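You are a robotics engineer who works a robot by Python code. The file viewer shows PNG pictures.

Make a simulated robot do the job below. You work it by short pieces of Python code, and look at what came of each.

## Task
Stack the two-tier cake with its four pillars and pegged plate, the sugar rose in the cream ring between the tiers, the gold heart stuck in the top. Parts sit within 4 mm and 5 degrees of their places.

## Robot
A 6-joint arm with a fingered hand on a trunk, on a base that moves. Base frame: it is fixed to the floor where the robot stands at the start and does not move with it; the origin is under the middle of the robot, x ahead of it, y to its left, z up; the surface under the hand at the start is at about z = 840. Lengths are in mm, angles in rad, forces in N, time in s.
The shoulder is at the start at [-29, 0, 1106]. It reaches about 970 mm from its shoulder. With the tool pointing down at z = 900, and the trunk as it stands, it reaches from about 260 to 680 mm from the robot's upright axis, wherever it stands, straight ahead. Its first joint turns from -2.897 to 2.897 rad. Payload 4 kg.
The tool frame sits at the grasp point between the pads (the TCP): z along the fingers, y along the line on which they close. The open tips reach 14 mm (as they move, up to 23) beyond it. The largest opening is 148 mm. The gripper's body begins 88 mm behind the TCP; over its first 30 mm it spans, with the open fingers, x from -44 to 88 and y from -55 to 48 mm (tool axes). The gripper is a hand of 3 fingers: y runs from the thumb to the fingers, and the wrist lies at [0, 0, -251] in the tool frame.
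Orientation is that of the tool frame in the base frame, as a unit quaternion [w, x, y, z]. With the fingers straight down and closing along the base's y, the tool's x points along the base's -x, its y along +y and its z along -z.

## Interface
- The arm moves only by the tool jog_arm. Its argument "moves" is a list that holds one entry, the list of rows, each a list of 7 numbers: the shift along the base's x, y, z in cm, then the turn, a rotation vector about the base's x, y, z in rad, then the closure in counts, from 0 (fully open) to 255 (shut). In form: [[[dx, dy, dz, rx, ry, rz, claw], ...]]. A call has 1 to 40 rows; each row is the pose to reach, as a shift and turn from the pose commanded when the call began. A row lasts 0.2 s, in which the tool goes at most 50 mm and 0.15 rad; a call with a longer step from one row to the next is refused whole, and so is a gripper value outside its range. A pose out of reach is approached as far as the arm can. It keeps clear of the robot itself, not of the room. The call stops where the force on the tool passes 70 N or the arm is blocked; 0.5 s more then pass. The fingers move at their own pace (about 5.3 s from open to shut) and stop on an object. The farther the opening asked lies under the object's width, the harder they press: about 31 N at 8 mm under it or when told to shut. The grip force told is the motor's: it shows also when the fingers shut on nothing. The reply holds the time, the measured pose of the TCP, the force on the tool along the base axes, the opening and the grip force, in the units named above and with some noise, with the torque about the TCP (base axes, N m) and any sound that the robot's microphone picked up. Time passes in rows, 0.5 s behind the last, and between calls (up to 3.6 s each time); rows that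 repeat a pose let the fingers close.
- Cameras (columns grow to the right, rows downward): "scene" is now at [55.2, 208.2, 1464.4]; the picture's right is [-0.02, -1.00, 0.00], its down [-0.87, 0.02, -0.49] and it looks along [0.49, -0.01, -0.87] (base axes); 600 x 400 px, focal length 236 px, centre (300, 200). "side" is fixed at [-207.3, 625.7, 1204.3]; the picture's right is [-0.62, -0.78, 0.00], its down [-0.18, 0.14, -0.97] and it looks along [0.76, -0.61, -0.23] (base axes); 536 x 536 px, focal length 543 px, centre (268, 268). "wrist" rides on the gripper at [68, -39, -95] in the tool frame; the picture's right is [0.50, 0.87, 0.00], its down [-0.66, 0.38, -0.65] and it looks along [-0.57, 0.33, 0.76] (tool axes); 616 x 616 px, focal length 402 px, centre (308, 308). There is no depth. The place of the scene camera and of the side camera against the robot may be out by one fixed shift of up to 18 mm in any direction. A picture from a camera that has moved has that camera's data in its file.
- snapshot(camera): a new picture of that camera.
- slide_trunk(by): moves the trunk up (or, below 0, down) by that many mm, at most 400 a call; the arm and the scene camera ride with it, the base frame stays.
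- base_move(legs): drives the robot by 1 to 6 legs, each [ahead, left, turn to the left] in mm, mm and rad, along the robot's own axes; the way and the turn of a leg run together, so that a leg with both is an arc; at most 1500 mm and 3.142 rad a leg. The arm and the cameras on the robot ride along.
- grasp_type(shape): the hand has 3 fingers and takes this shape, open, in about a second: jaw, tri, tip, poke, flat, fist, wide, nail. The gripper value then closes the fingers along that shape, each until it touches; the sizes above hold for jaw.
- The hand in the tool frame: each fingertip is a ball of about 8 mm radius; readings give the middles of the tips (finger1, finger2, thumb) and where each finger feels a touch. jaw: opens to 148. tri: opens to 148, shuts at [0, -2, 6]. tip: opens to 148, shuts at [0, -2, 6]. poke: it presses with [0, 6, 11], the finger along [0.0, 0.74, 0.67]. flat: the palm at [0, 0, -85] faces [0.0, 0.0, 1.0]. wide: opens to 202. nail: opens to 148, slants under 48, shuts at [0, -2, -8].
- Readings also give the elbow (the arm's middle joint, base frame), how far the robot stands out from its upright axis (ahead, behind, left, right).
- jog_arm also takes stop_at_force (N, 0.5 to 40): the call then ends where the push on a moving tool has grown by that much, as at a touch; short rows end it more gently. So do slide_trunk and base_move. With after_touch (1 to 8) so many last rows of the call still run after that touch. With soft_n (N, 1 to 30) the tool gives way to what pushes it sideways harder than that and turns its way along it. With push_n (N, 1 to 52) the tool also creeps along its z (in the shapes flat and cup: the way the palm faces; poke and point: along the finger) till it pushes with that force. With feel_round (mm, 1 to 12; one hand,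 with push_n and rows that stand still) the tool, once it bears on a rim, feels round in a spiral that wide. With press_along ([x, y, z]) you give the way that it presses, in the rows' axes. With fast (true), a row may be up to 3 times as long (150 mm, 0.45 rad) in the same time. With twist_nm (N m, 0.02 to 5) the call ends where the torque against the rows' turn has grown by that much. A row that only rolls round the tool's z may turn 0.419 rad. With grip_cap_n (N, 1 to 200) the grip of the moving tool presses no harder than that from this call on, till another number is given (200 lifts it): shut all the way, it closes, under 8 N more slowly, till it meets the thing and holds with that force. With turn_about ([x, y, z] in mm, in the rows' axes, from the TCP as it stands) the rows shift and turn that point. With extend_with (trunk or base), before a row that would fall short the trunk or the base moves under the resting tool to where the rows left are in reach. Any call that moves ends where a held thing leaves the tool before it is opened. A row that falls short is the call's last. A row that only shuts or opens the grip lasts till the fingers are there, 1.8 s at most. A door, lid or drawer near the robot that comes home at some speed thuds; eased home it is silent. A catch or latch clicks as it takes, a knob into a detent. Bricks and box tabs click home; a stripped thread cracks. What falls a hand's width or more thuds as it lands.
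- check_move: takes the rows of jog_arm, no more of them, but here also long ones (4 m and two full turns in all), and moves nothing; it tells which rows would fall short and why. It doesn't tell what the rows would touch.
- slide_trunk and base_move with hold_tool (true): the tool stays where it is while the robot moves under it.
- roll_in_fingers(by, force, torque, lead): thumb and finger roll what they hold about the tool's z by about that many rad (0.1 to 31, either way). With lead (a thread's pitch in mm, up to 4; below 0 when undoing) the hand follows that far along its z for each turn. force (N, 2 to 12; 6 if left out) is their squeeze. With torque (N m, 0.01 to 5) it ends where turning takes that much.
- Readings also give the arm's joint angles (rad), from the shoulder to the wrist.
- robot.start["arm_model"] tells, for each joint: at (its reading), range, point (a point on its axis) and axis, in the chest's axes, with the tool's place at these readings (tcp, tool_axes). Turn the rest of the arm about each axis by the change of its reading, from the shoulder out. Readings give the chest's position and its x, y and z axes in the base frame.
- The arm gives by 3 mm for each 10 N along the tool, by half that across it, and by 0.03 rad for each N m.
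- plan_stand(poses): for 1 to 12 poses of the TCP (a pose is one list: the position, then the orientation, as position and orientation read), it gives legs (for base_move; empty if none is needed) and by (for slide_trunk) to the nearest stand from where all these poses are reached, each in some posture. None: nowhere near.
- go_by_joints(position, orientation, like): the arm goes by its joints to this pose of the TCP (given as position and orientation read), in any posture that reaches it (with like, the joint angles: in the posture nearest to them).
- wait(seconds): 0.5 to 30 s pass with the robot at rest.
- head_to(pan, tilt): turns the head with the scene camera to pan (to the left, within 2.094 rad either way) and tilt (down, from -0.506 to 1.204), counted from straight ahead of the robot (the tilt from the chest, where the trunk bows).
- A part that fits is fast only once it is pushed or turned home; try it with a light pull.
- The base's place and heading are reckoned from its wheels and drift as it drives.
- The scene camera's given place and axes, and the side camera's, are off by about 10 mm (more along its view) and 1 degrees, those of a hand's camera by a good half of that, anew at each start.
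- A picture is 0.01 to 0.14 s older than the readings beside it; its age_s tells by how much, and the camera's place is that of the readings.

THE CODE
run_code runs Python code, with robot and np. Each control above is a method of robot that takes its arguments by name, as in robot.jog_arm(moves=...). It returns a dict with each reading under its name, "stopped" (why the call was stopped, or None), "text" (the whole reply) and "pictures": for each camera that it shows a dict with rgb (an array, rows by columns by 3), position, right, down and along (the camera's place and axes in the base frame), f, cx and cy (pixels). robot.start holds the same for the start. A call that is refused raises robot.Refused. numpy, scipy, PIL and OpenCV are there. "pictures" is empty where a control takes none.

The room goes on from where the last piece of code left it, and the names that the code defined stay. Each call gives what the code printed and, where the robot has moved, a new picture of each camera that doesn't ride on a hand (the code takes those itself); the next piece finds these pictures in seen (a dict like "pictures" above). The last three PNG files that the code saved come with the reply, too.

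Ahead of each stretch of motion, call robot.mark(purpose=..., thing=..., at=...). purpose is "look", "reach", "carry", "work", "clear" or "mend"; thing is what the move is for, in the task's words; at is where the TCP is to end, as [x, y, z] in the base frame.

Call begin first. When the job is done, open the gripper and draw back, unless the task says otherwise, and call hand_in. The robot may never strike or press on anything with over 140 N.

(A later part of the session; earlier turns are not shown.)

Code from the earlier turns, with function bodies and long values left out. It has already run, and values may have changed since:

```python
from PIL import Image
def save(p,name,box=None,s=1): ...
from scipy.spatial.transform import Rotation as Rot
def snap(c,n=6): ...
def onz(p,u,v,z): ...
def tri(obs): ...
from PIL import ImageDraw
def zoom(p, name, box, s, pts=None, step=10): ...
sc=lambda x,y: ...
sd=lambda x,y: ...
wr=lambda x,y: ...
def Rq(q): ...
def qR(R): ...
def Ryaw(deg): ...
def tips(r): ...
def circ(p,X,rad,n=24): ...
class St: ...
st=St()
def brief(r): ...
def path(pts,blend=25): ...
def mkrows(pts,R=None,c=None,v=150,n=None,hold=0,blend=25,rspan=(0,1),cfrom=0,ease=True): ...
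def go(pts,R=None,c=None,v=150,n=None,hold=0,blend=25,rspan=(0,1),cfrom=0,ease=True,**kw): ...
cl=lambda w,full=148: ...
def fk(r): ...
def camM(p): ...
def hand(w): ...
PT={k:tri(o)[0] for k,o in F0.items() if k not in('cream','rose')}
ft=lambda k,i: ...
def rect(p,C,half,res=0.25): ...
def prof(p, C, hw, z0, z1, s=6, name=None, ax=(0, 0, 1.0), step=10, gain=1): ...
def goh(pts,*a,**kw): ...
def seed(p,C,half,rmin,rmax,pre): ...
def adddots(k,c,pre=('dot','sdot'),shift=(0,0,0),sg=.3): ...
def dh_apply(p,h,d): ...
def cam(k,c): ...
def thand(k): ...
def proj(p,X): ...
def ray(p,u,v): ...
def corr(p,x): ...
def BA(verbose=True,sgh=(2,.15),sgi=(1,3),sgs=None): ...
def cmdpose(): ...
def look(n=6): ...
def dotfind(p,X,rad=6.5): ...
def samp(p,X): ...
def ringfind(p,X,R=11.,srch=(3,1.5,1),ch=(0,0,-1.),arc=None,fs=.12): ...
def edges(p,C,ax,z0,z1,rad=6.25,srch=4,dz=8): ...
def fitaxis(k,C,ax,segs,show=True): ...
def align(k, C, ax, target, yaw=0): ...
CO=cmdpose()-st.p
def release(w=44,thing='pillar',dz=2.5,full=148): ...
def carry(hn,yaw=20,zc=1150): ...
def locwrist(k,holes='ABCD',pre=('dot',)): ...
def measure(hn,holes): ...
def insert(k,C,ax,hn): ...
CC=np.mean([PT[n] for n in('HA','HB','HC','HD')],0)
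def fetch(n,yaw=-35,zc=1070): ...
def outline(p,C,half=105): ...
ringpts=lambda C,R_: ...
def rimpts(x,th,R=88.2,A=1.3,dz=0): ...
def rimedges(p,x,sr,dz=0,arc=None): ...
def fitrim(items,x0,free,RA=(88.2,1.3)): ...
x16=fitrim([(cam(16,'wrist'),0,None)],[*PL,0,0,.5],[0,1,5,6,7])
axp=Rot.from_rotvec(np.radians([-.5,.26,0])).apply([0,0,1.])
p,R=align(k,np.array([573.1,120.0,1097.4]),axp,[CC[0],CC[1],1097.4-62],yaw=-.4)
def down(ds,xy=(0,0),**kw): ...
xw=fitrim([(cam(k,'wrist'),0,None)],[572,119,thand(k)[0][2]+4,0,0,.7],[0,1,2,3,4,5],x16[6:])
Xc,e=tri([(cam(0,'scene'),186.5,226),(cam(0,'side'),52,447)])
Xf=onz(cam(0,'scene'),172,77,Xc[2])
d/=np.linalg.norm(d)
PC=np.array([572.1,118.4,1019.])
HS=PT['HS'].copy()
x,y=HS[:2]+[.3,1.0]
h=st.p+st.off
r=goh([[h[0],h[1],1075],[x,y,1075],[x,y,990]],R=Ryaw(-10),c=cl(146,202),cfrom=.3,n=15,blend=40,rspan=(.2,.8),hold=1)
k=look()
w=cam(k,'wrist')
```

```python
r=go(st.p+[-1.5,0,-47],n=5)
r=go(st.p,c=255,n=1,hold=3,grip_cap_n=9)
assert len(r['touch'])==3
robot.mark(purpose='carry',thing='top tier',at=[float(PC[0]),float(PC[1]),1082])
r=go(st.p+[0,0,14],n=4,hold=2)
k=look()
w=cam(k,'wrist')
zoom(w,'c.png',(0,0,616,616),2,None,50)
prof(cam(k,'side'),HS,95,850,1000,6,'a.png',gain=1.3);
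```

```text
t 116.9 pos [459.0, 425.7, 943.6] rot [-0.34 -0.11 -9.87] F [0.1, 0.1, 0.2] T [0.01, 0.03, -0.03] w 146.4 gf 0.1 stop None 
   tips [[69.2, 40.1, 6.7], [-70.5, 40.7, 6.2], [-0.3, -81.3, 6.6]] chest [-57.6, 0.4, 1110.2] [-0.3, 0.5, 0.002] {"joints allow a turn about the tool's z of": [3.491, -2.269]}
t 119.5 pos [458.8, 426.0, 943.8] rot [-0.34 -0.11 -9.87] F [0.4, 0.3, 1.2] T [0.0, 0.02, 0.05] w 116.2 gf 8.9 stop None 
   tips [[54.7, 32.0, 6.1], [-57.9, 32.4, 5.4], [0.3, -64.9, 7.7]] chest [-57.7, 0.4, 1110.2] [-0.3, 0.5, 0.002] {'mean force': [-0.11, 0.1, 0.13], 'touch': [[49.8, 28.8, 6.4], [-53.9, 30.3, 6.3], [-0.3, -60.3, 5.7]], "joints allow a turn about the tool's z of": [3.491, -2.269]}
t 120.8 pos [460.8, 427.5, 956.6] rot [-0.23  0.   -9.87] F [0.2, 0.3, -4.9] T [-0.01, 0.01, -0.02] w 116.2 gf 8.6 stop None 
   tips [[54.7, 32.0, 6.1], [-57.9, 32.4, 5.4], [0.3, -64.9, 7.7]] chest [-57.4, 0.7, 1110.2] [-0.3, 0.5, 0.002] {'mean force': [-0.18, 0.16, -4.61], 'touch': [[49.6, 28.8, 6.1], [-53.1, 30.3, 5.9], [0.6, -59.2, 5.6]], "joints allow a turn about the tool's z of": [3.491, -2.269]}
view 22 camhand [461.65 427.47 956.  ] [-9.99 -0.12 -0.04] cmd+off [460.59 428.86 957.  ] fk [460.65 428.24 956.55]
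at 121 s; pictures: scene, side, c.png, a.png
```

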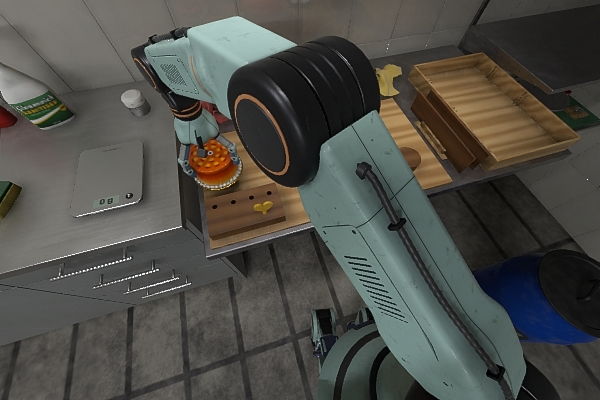

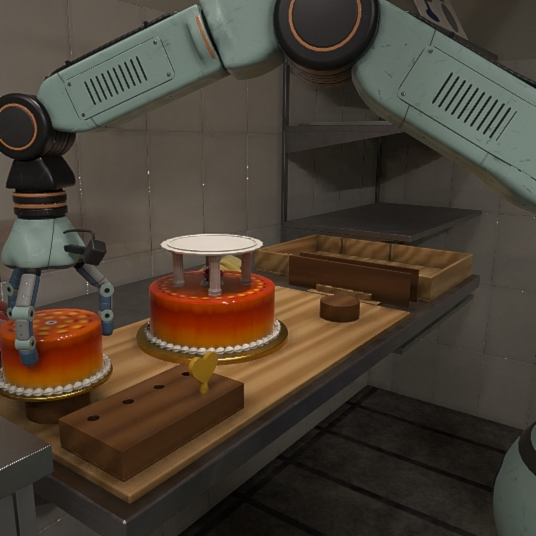

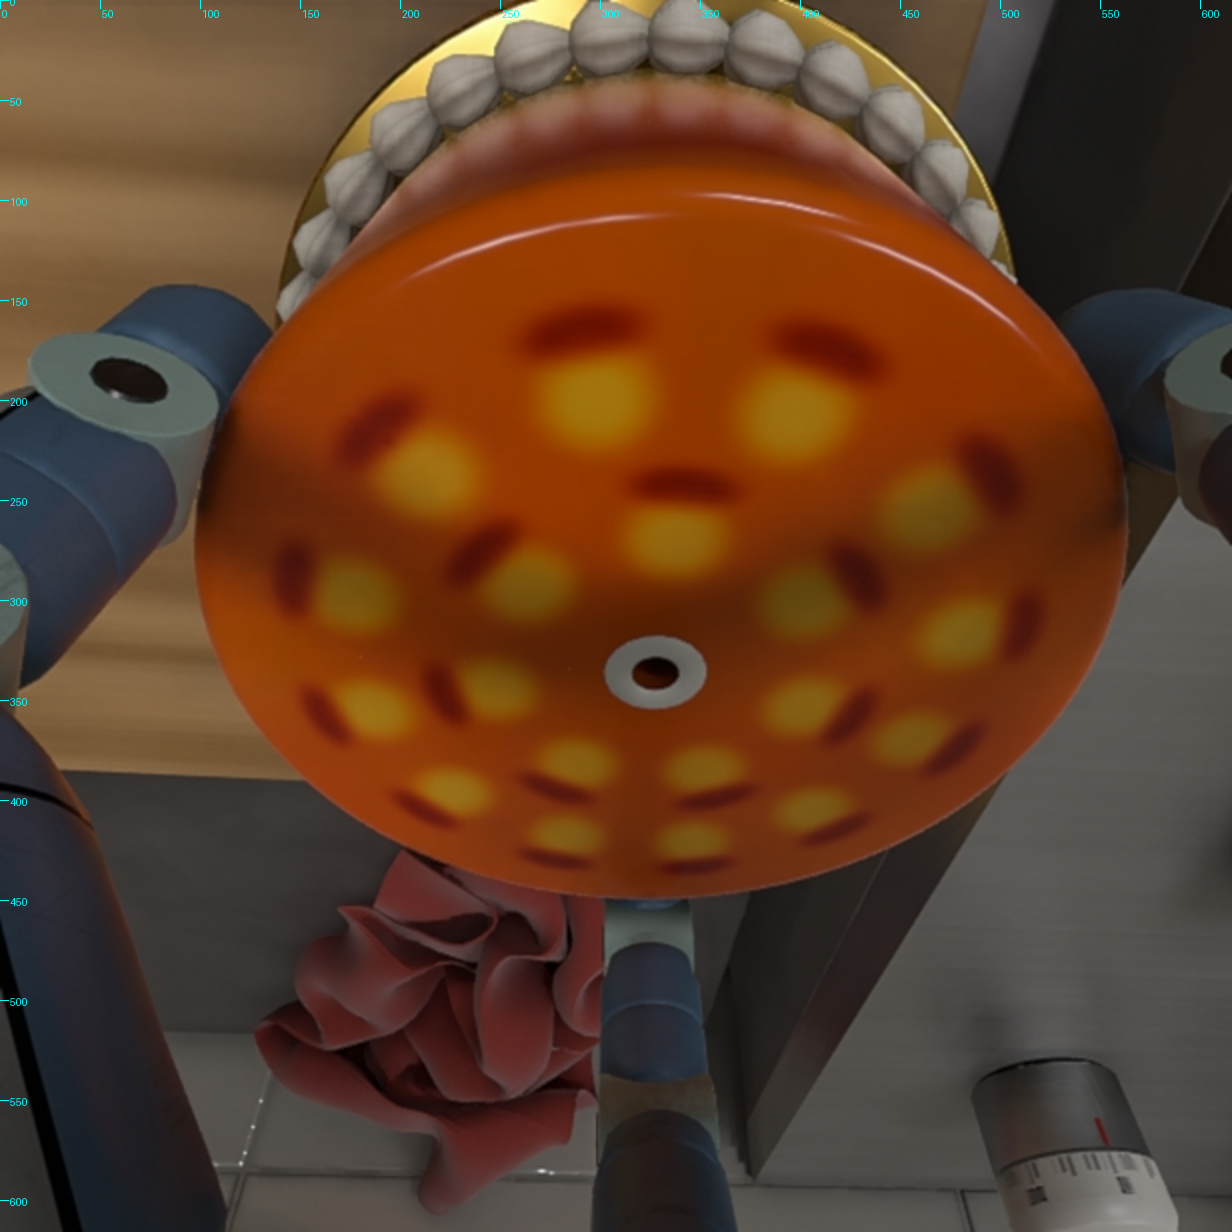

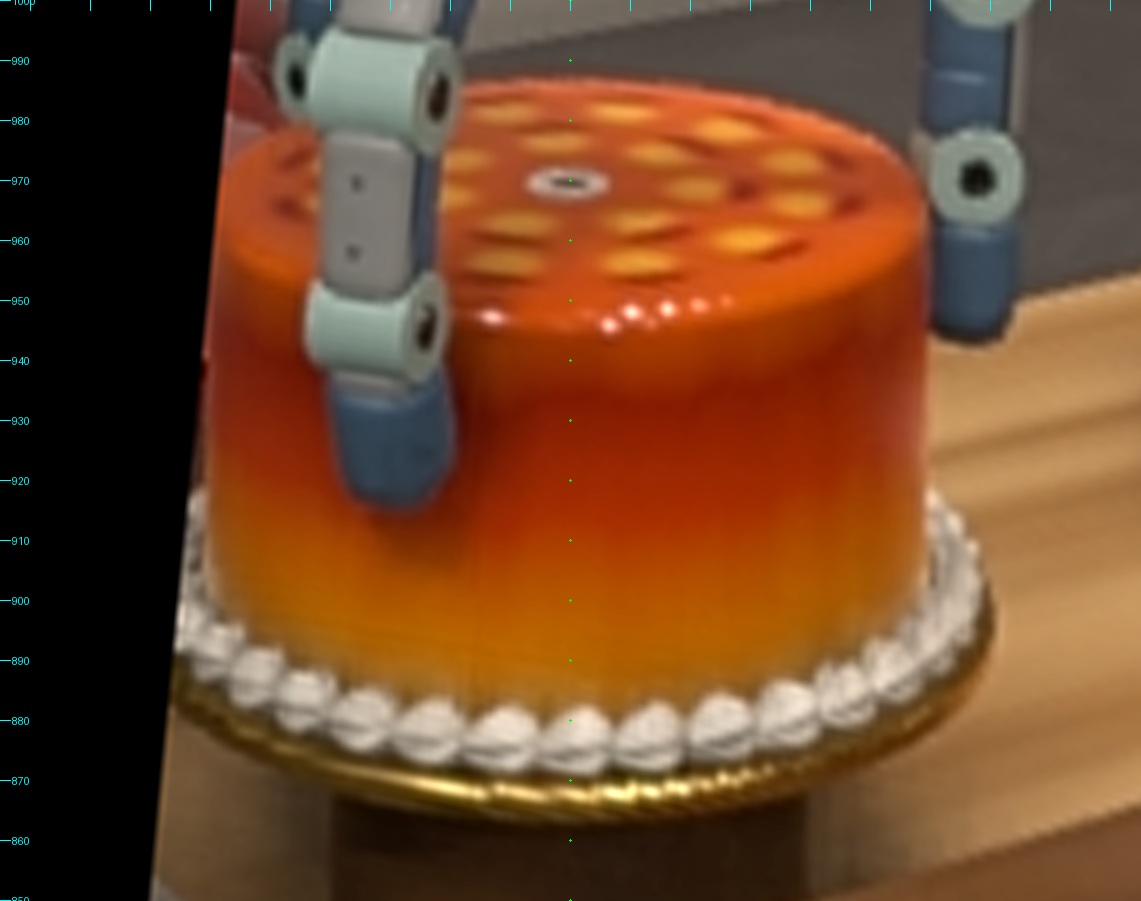

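```python
h=st.p+st.off
r=goh([[h[0],h[1],1122],[PC[0]-.8,PC[1]+.8,1122],[PC[0]-.8,PC[1]+.8,1096]],n=19,blend=90,hold=1)
k=look(10)
w=cam(k,'wrist');hh=thand(k)[0]
X,R_=ringfind(w,hh+[0,0,13.3],6.7);print('hand',hh,'hole',X,R_,ringfind.q)
X21,R21=ringfind(cam(21,'wrist'),HS,6.7);print(X21,R21)
zoom(w,'c.png',(0,0,616,400),2,proj(w,ringpts(PC,88.3)),50)
prof(cam(k,'side'),PC,110,990,1130,6,'a.png',gain=1.1)
zoom(cam(k,'scene'),'b.png',(270,40,390,150),9,np.vstack([proj(cam(k,'scene'),ringpts(PC,88.3)),proj(cam(k,'scene'),X)]))
```

```text
t 125.1 pos [569.6, 116.6, 1096.8] rot [-0.23  0.   -9.87] F [0.8, 0.2, -3.7] T [0.01, 0.0, 0.0] w 115.6 gf 8.8 stop None 
   tips [[54.7, 32.0, 6.1], [-59.1, 32.6, 5.6], [0.3, -64.9, 7.7]] chest [-57.4, 0.5, 1110.2] [-0.3, 0.5, 0.002] {'touch': [[49.0, 29.5, 6.2], [-53.6, 30.6, 6.3], [-0.6, -59.0, 5.5]], "joints allow a turn about the tool's z of": [4.189, -1.745]}
view 23 camhand [ 571.32  117.62 1095.69] [-9.86 -0.19 -0.06] cmd+off [ 571.3  119.2 1096. ] fk [ 571.2   118.3  1095.52]
hand [ 571.23  118.1  1095.57] hole [ 574.32  118.05 1108.87] 6.955454405355035 1.0
[461.95 427.96 956.66] 6.891784963222851
at 125 s; pictures: scene, side, c.png, a.png, b.png
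```

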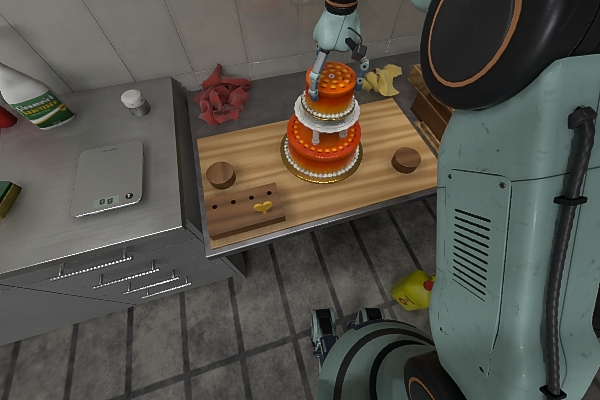

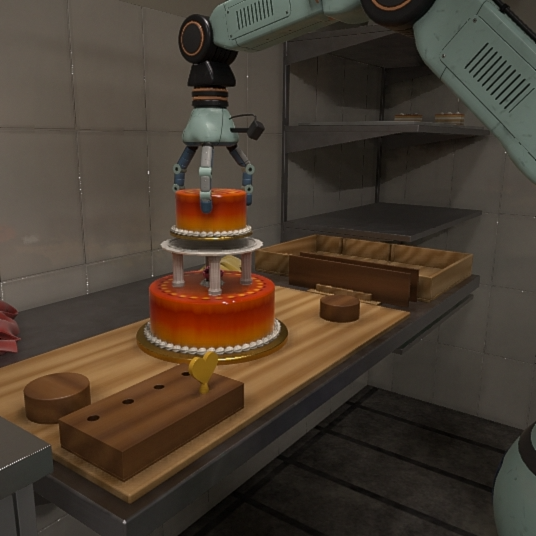

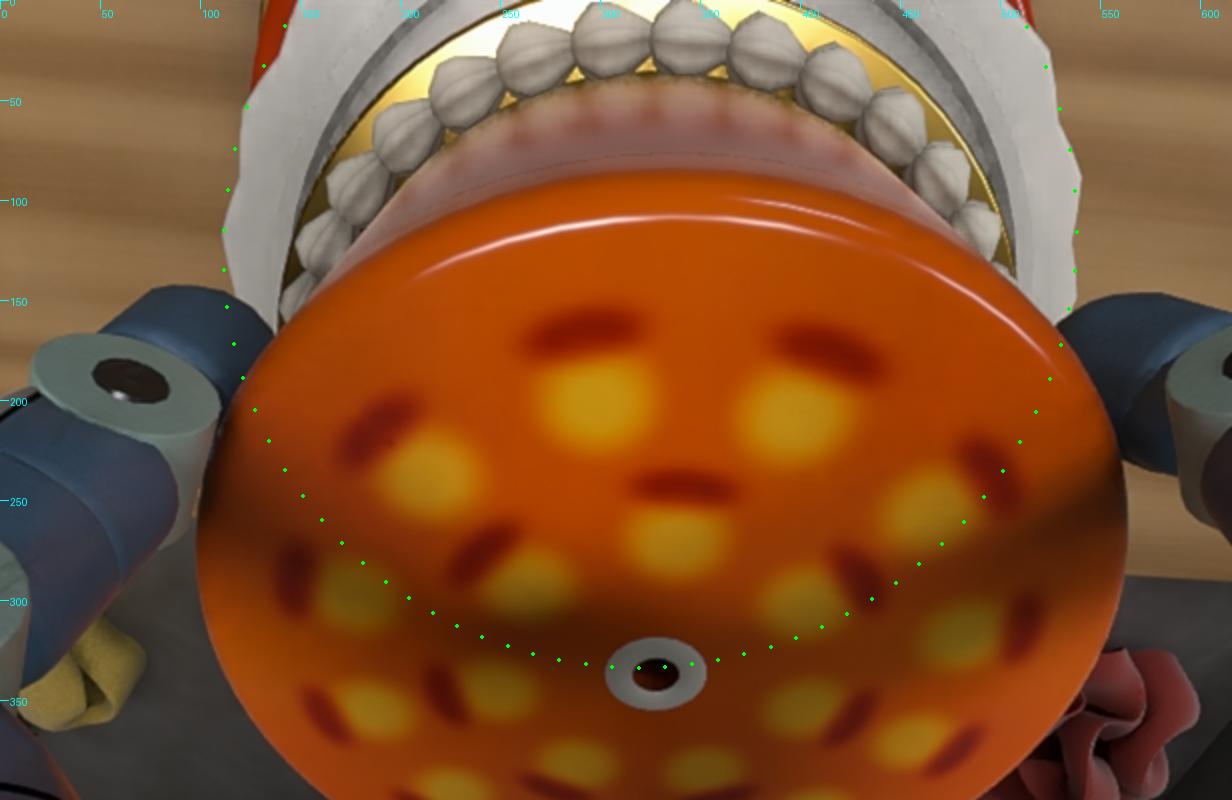

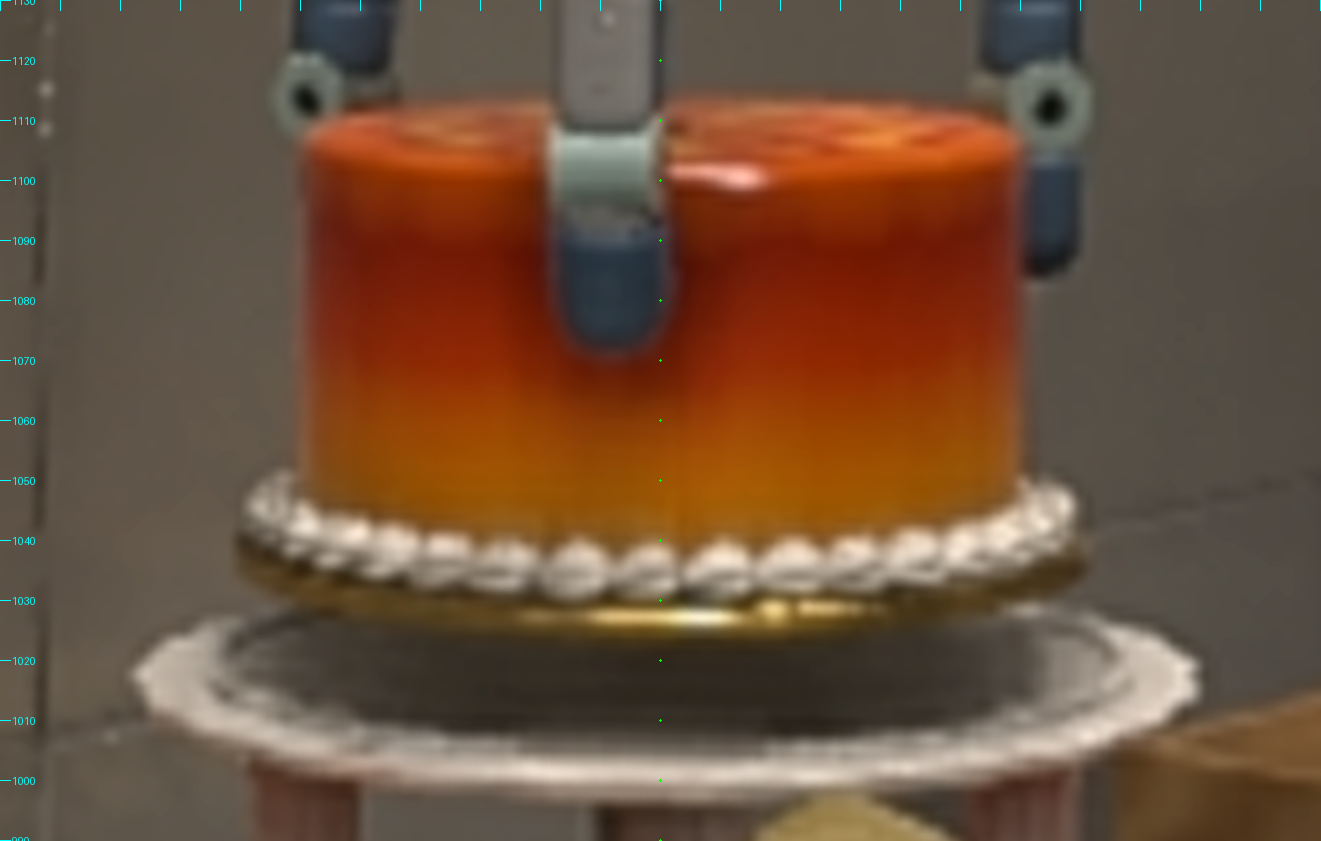

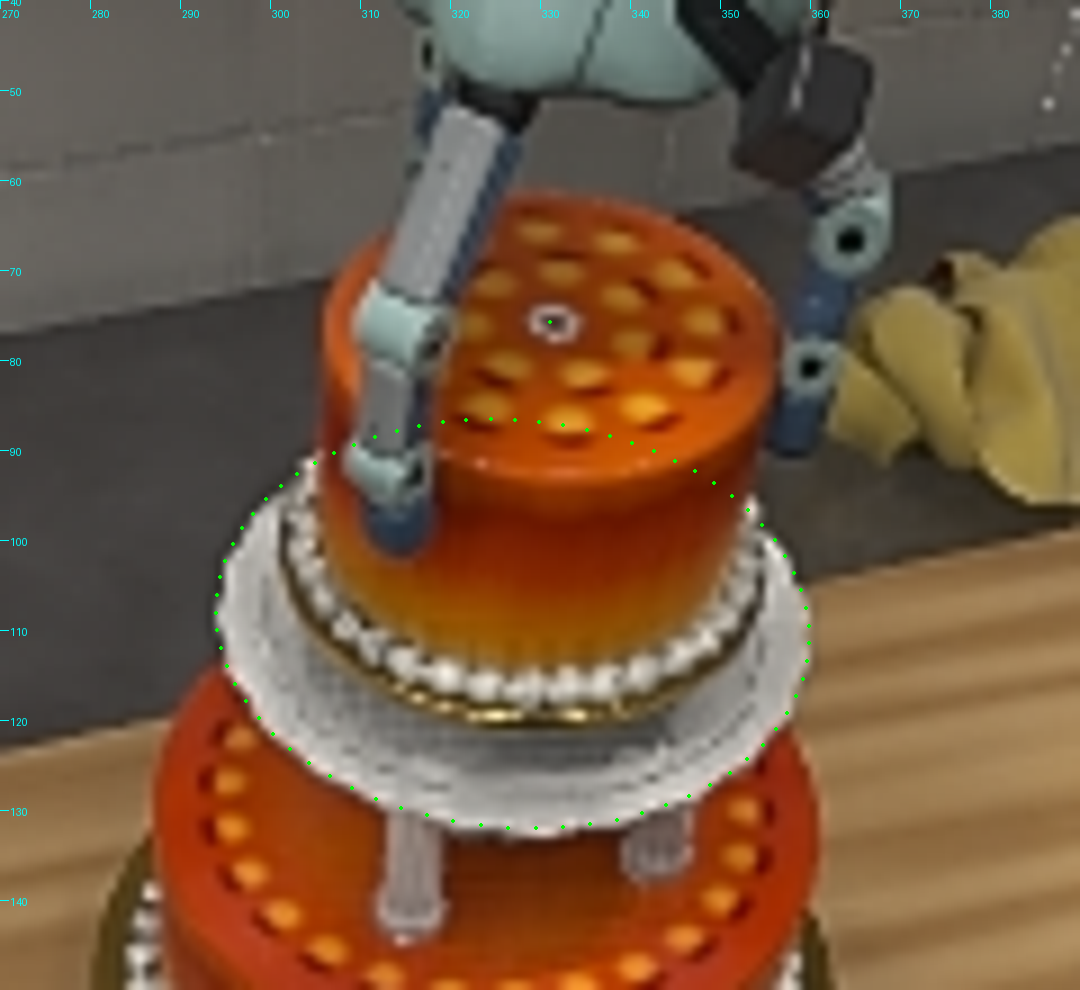

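```python
arc=np.r_[np.arange(140,178,.7),np.arange(222,262,.7)]
for z in(1036,1037.5,1039):
    print(z,ringfind(w,[573,118,z],70.7,srch=(2,1,.7),ch=None,arc=arc),ringfind.q)
xp=fitrim([(w,0,np.r_[np.arange(120,158,.7),np.arange(242,280,.7)])],[*PC,0,0,.9],[0,1,5],x16[6:])
sc_=cam(k,'scene')
fitrim([(sc_,-1.5,np.arange(90,260))],[*PC,0,0,.9],[0,1,5],x16[6:])
print(ringfind(sc_,[573,118,1035],70.7,srch=(3,2),ch=(0,0,1.),arc=np.arange(105,240.),fs=.4),ringfind.q)
im,G=rect(w,[573,118,1037.5],95,.2);im=Image.fromarray(im);dr=ImageDraw.Draw(im);c=475;q=70.7*5;dr.ellipse([c-q,c-q,c+q,c+q],outline=(0,255,0));im.save('a.png')
```

```text
1036 (array([ 577.11,  119.6 , 1036.  ]), np.float64(73.8815846644981)) 0.8672566371681416
1037.5 (array([ 576.4 ,  119.28, 1037.5 ]), np.float64(73.16333745686151)) 0.8849557522123894
1039 (array([ 575.65,  118.94, 1039.  ]), np.float64(72.41155114023475)) 0.8761061946902655
[ 572.03  118.86 1019.      0.      0.      0.94   88.27    0.84] n 99 med 0.17
[ 572.38  117.81 1019.      0.      0.      0.93   88.27    0.84] n 166 med 0.44
(array([ 572.64,  117.19, 1035.  ]), np.float64(69.02412505354992)) 0.2734375
at 125 s; pictures: a.png
```

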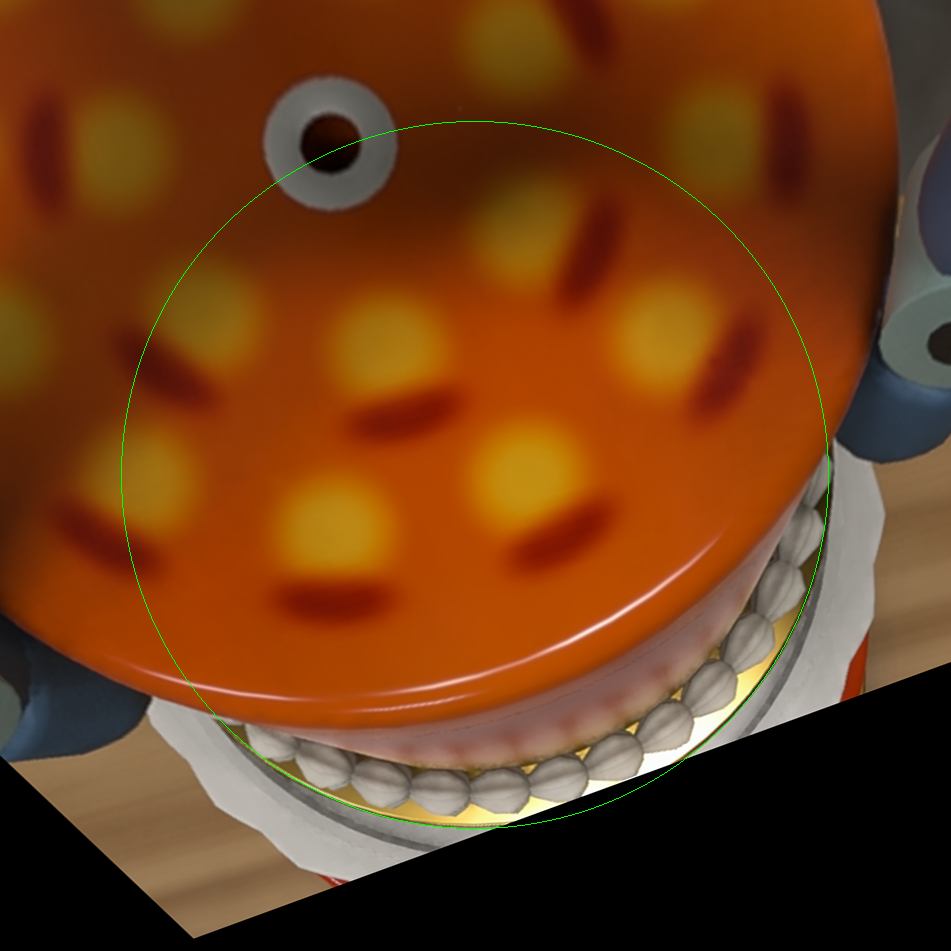

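```python
r=down([3,7,10,12,13.5,15,16,17,18,19,20,21],xy=(-1.6,.4),stop_at_force=6)
k=look(10)
w=cam(k,'wrist');hh=thand(k)[0]
xp=fitrim([(w,0,np.r_[np.arange(120,158,.7),np.arange(242,280,.7)])],[*PC,0,0,.9],[0,1,5],x16[6:])
for z in(1092,1093,1094): print(ringfind(w,[572,118,z],6.9))
zoom(w,'c.png',(0,0,616,400),2,proj(w,ringpts(PC,88.3)),50)
prof(cam(k,'side'),PC,110,990,1130,6,'a.png',gain=1.1)
HT=np.array([326.8,288.7,910.])
Image.fromarray(np.hstack([rect(cam(1,'wrist'),[*HT[:2],934],40,.2)[0],rect(cam(2,'wrist'),[*HT[:2],934],40,.2)[0],prof(cam(k,'scene'),HT,40,870,950,5)])).save('b.png')
```

```text
t 128.3 pos [569.8, 117.8, 1079.1] rot [-0.34  0.   -9.87] F [-0.2, 0.7, -1.6] T [-0.08, -0.02, 0.02] w 115.5 gf 8.6 stop stopped in row 12: the force on the tool changed by as much as was asked; the commanded pose now lies on the row's line, as far along as the tool got 
   tips [[54.7, 32.0, 6.1], [-58.3, 33.6, 6.6], [0.3, -64.9, 7.7]] chest [-57.5, 0.4, 1110.2] [-0.3, 0.5, 0.002] {'touch': [[49.7, 29.8, 5.4], [-52.8, 31.1, 5.2], [0.2, -59.1, 5.4]], "joints allow a turn about the tool's z of": [4.189, -1.745], 'stopped in row 12': "the force on the tool changed by as much as was asked; the commanded pose now lies on the row's line, as far along as the tool got"}
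   cmd [ 568.95  116.59 1078.47]
view 24 camhand [ 569.92  117.95 1077.53] [-9.88 -0.4   0.06] cmd+off [ 569.54  119.43 1078.72] fk [ 569.98  119.22 1077.92]
[ 572.18  117.89 1019.      0.      0.      1.27   88.27    0.84] n 85 med 0.15
(array([ 572.29,  119.01, 1092.  ]), np.float64(6.8740154112909))
(array([ 571.38,  118.6 , 1093.  ]), np.float64(6.784302918764441))
(array([ 570.47,  118.2 , 1094.  ]), np.float64(6.694471671509114))
at 128 s; pictures: scene, side, c.png, a.png, b.png
```

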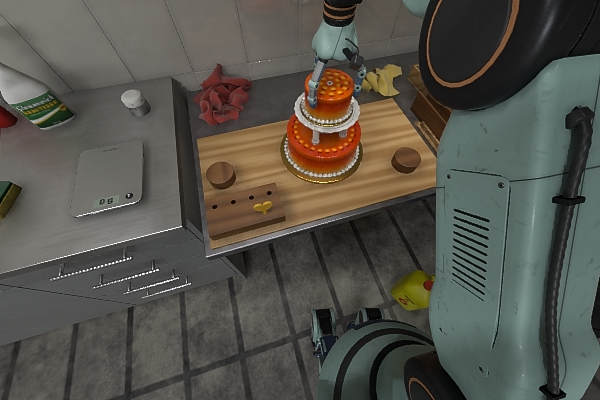

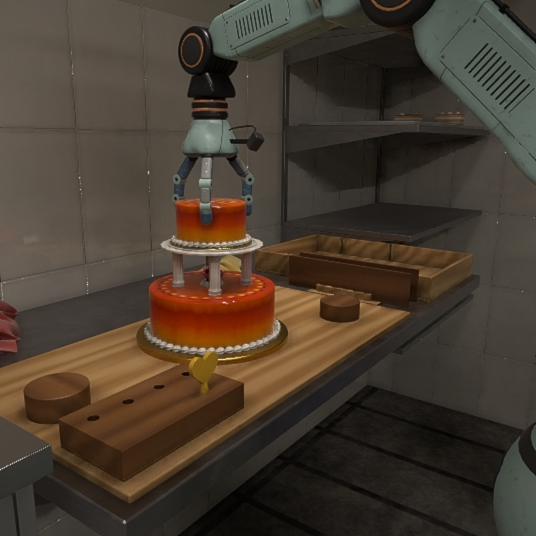

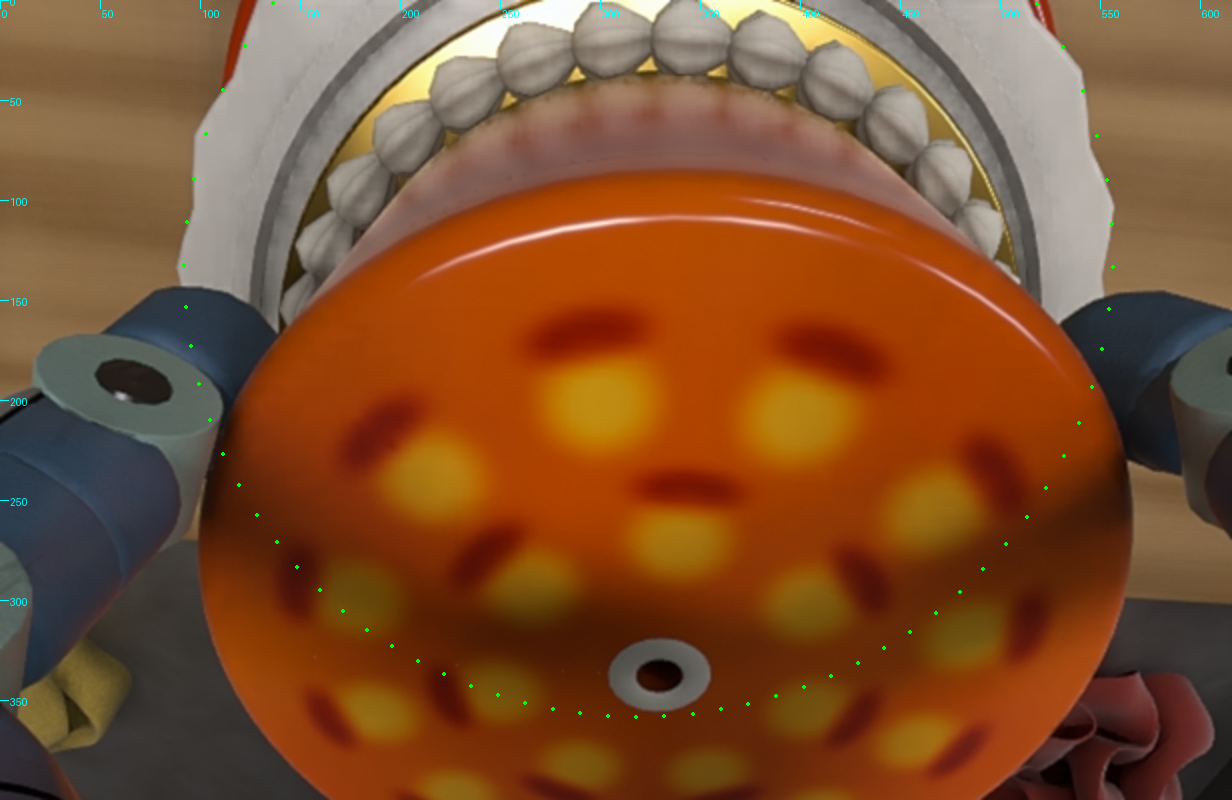

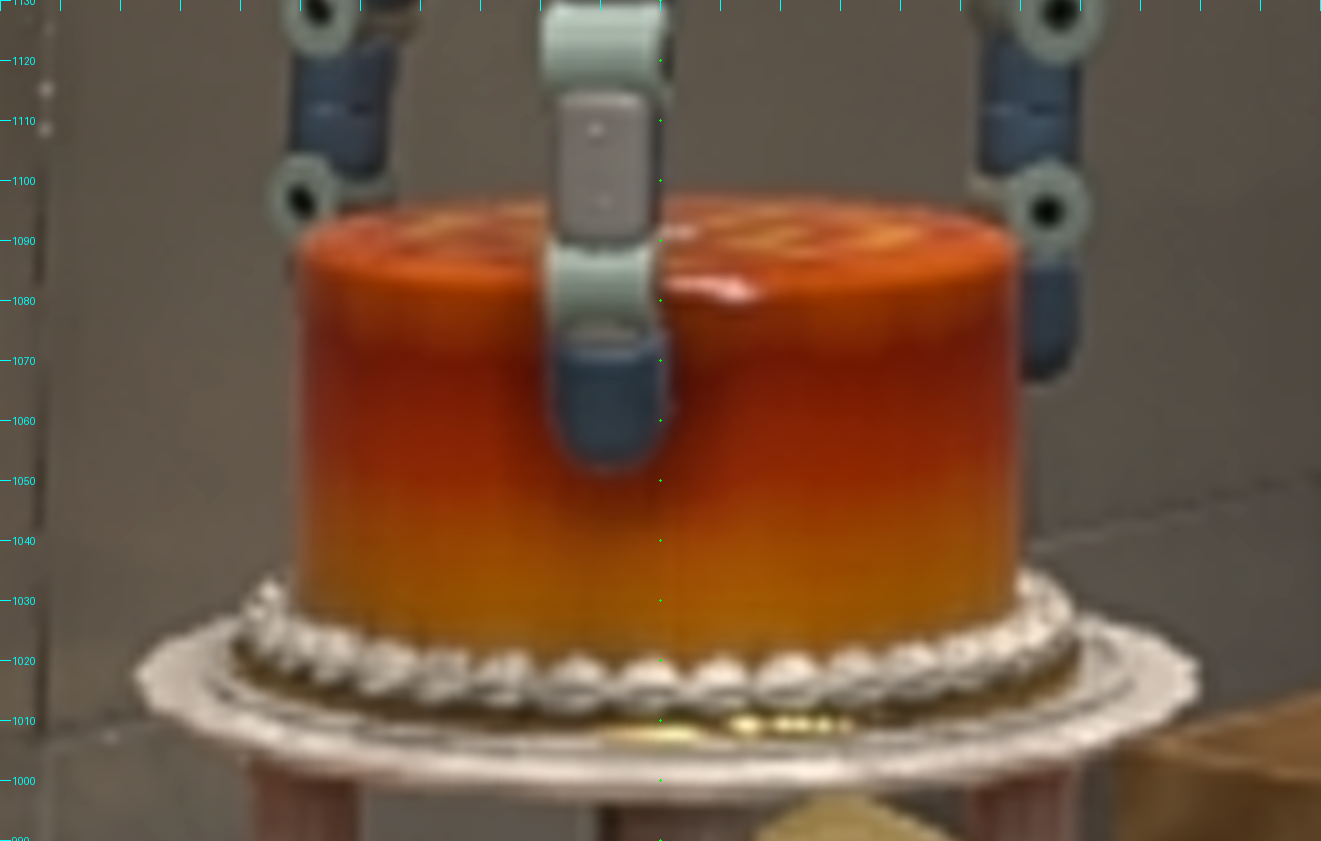

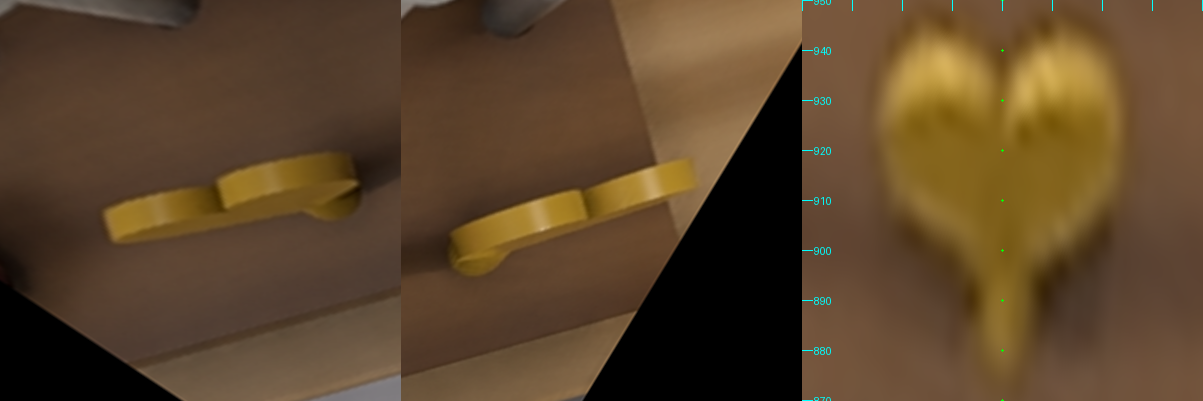

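```python
r=release(146,'top tier',-.7,full=202);assert r['width']>136
ty=Ryaw(-74.3).apply([0,1.,0]);G_=HT+2.7*ty+[.5,1.,0]
robot.mark(purpose='reach',thing='gold heart',at=[float(G_[0]),float(G_[1]),922.5])
h=st.p+st.off
r=goh([[h[0],h[1],1150],[h[0]-135,h[1]+95,1150],[G_[0],G_[1],1030],[G_[0],G_[1],922.5]],R=Ryaw(-74.3),c=cl(46,202),cfrom=.3,n=19,blend=35,rspan=(.17,.85),hold=1)
k=look()
w=cam(k,'wrist')
zoom(w,'c.png',(100,100,550,450),3,[proj(w,PT['heartnotch']),proj(w,PT['heartb'])],50)
prof(cam(k,'side'),PC,110,930,1110,6,'a.png',gain=1.1)
prof(cam(k,'side'),HT,70,870,990,7,'b.png',gain=1.1);
```

```text
t 130.2 pos [568.3, 118.0, 1077.9] rot [-0.34 -0.11 -9.87] F [-0.4, 0.8, -0.1] T [0.01, -0.01, 0.01] w 146.3 gf 0.0 stop None 
   tips [[70.0, 41.3, 6.1], [-70.2, 39.6, 6.8], [0.3, -80.4, 6.1]] chest [-57.6, 0.4, 1110.2] [-0.3, 0.5, 0.002] {'mean force': [0.09, 0.27, -0.2], "joints allow a turn about the tool's z of": [4.189, -1.745]}
t 134.3 pos [330.7, 287.9, 921.6] rot [ -0.37   0.12 -74.31] F [0.3, 0.9, 0.0] T [0.0, -0.01, 0.02] w 45.2 gf 0.1 stop None 
   tips [[26.2, 14.7, 6.0], [-26.6, 14.6, 6.3], [-0.6, -30.9, 5.8]] chest [-57.6, 0.4, 1110.2] [-0.3, 0.5, 0.002] {"joints allow a turn about the tool's z of": [2.443, -3.491]}
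view 25 camhand [331.11 288.63 920.05] [-74.33  -0.13   0.28] cmd+off [329.9  290.43 922.5 ] fk [331.14 288.54 921.21]
at 134 s; pictures: scene, side, c.png, a.png, b.png
```

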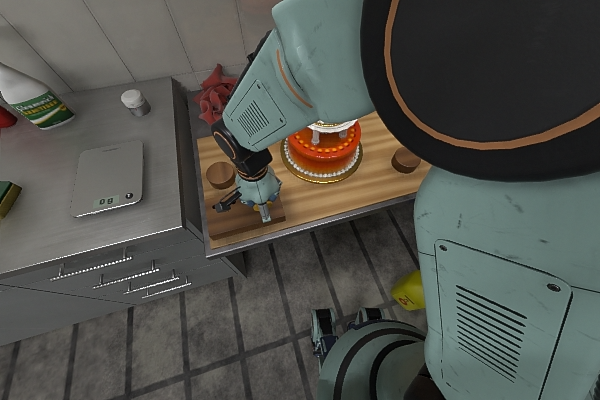

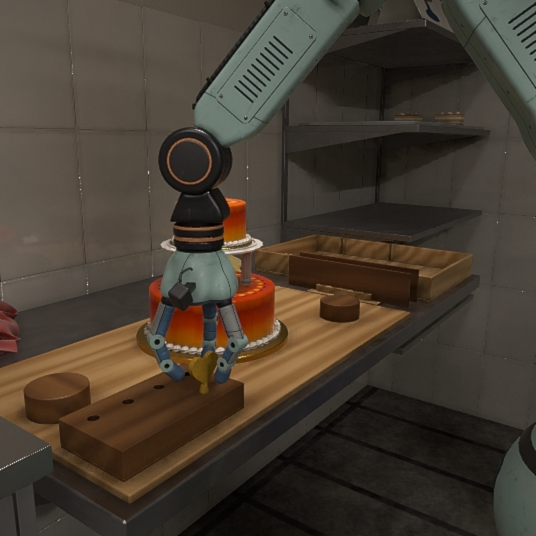

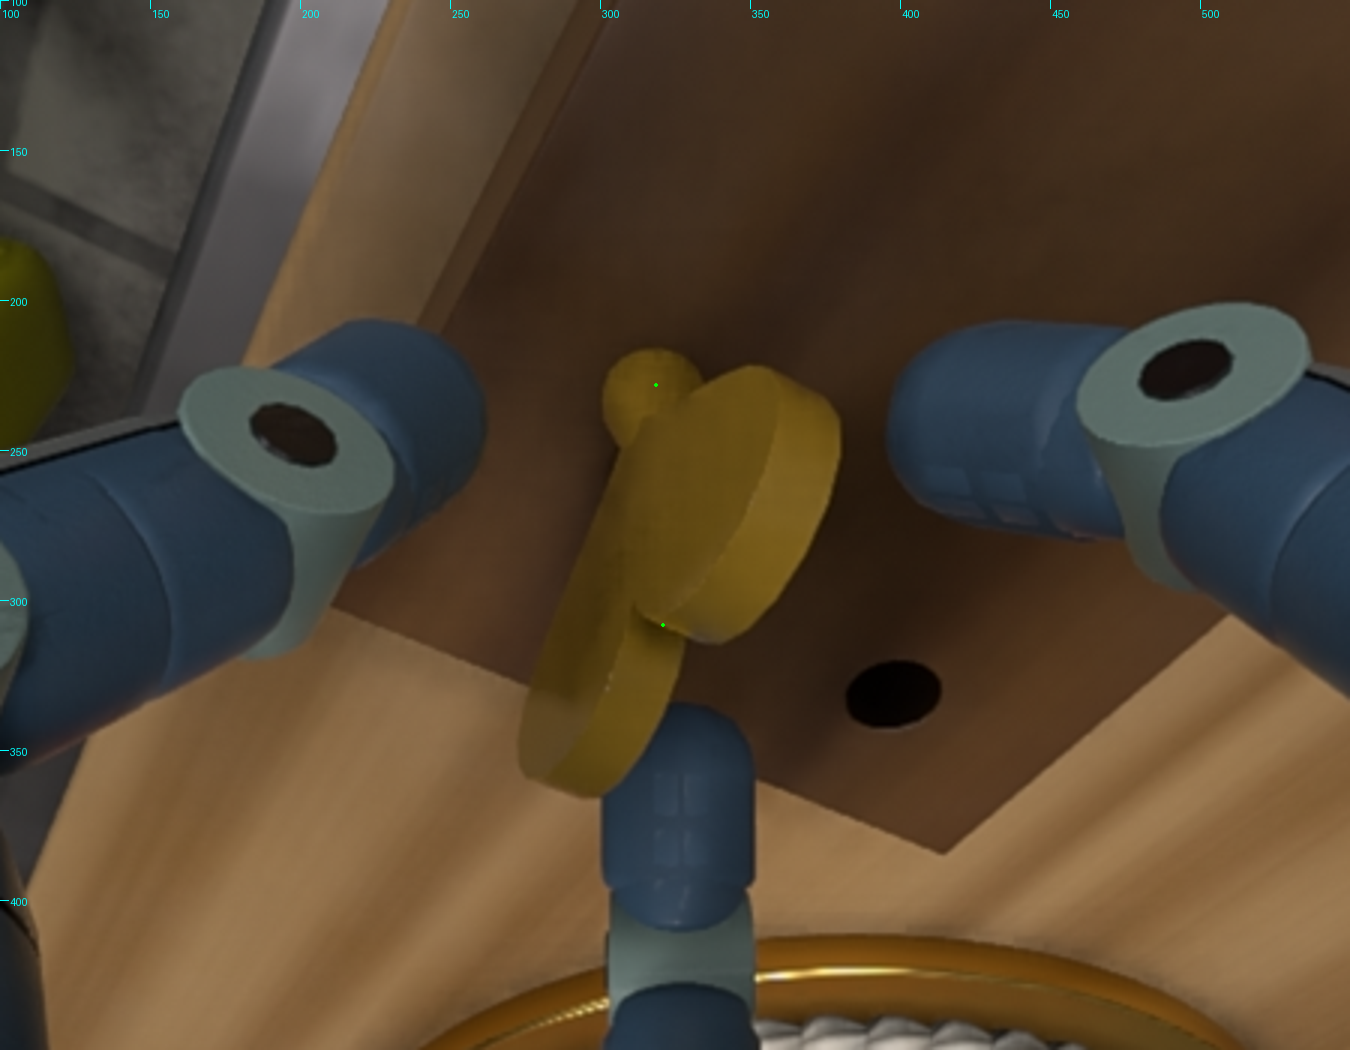

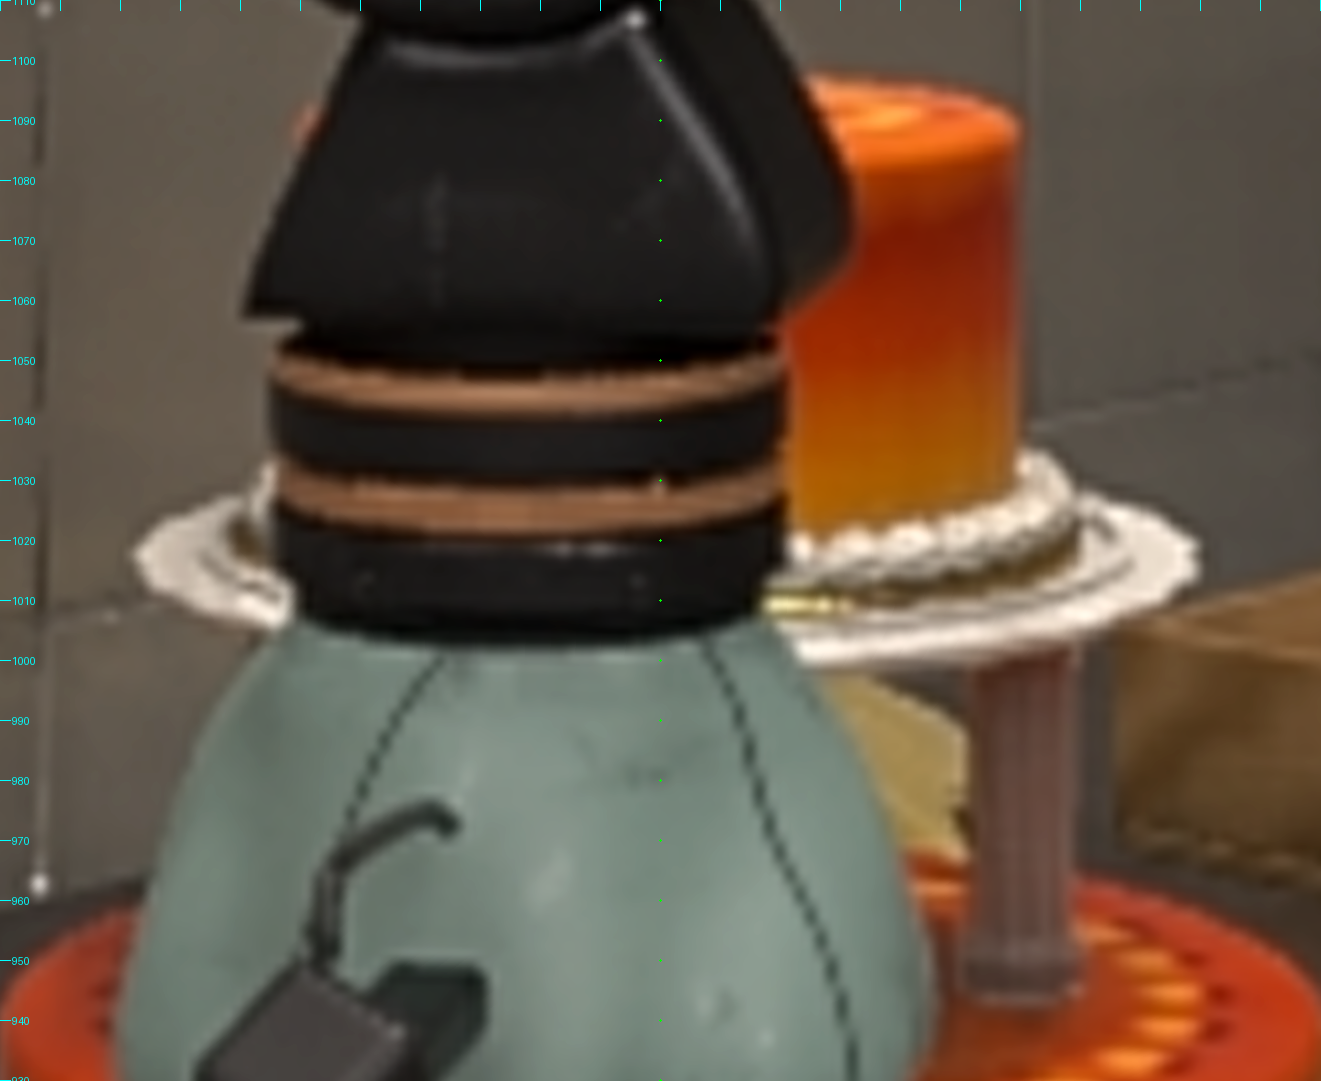

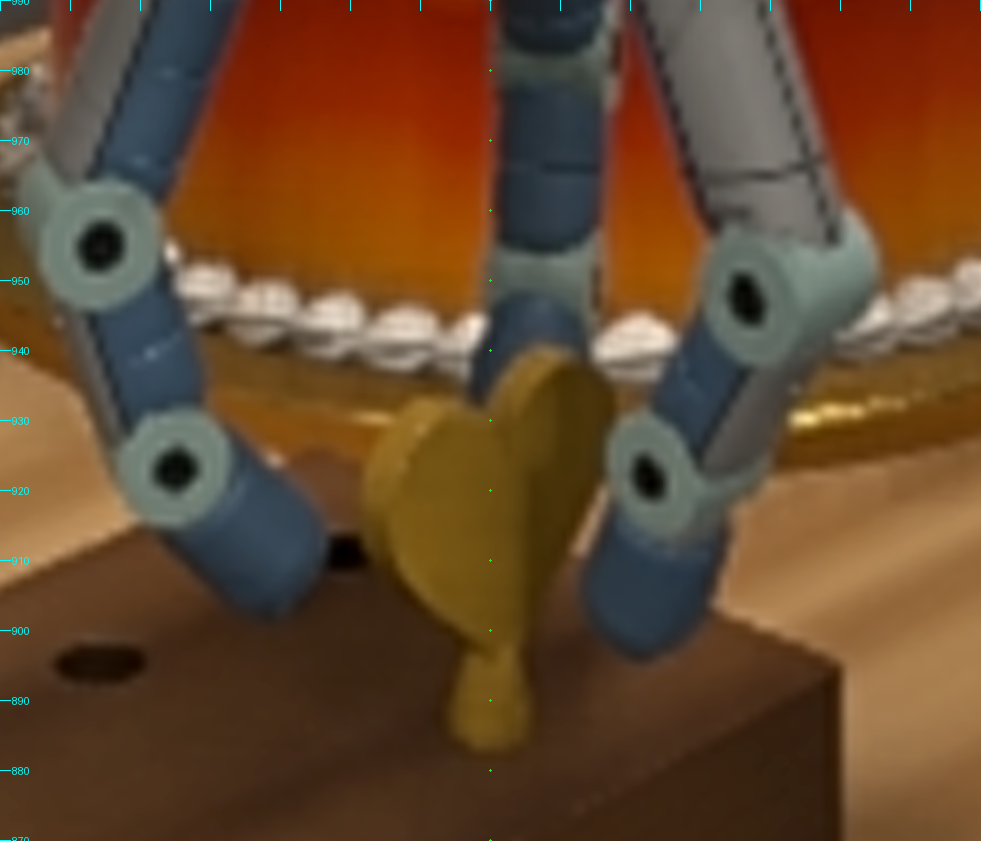

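```python
r=go(st.p+[-1.6,.8,1.2],c=255,n=2,hold=2,grip_cap_n=12)
k=look()
w=cam(k,'wrist')
zoom(w,'c.png',(100,100,550,450),3,[proj(w,PT['heartnotch']),proj(w,PT['heartb'])],50)
prof(cam(k,'side'),HT,70,870,990,7,'b.png',gain=1.1);
```

```text
t 135.6 pos [329.3, 288.5, 922.6] rot [ -0.25   0.   -74.31] F [-0.6, -0.3, 1.1] T [0.0, -0.04, 0.01] w 11.7 gf 0.0 stop None 
   tips [[15.6, 8.7, 6.2], [-15.0, 9.4, 6.4], [0.6, -12.2, 6.8]] chest [-57.6, 0.4, 1110.2] [-0.3, 0.5, 0.002] {'mean force': [-0.21, 0.31, -0.5], 'touch': [[14.8, 1.9, 6.7], [-15.3, 1.3, 6.4], [-0.9, -4.6, 7.3]], "joints allow a turn about the tool's z of": [2.443, -3.491]}
view 26 camhand [329.02 289.59 921.96] [-74.34  -0.08   0.33] cmd+off [328.3  291.23 923.7 ] fk [328.81 289.6  922.27]
at 136 s; pictures: scene, side, c.png, b.png
```

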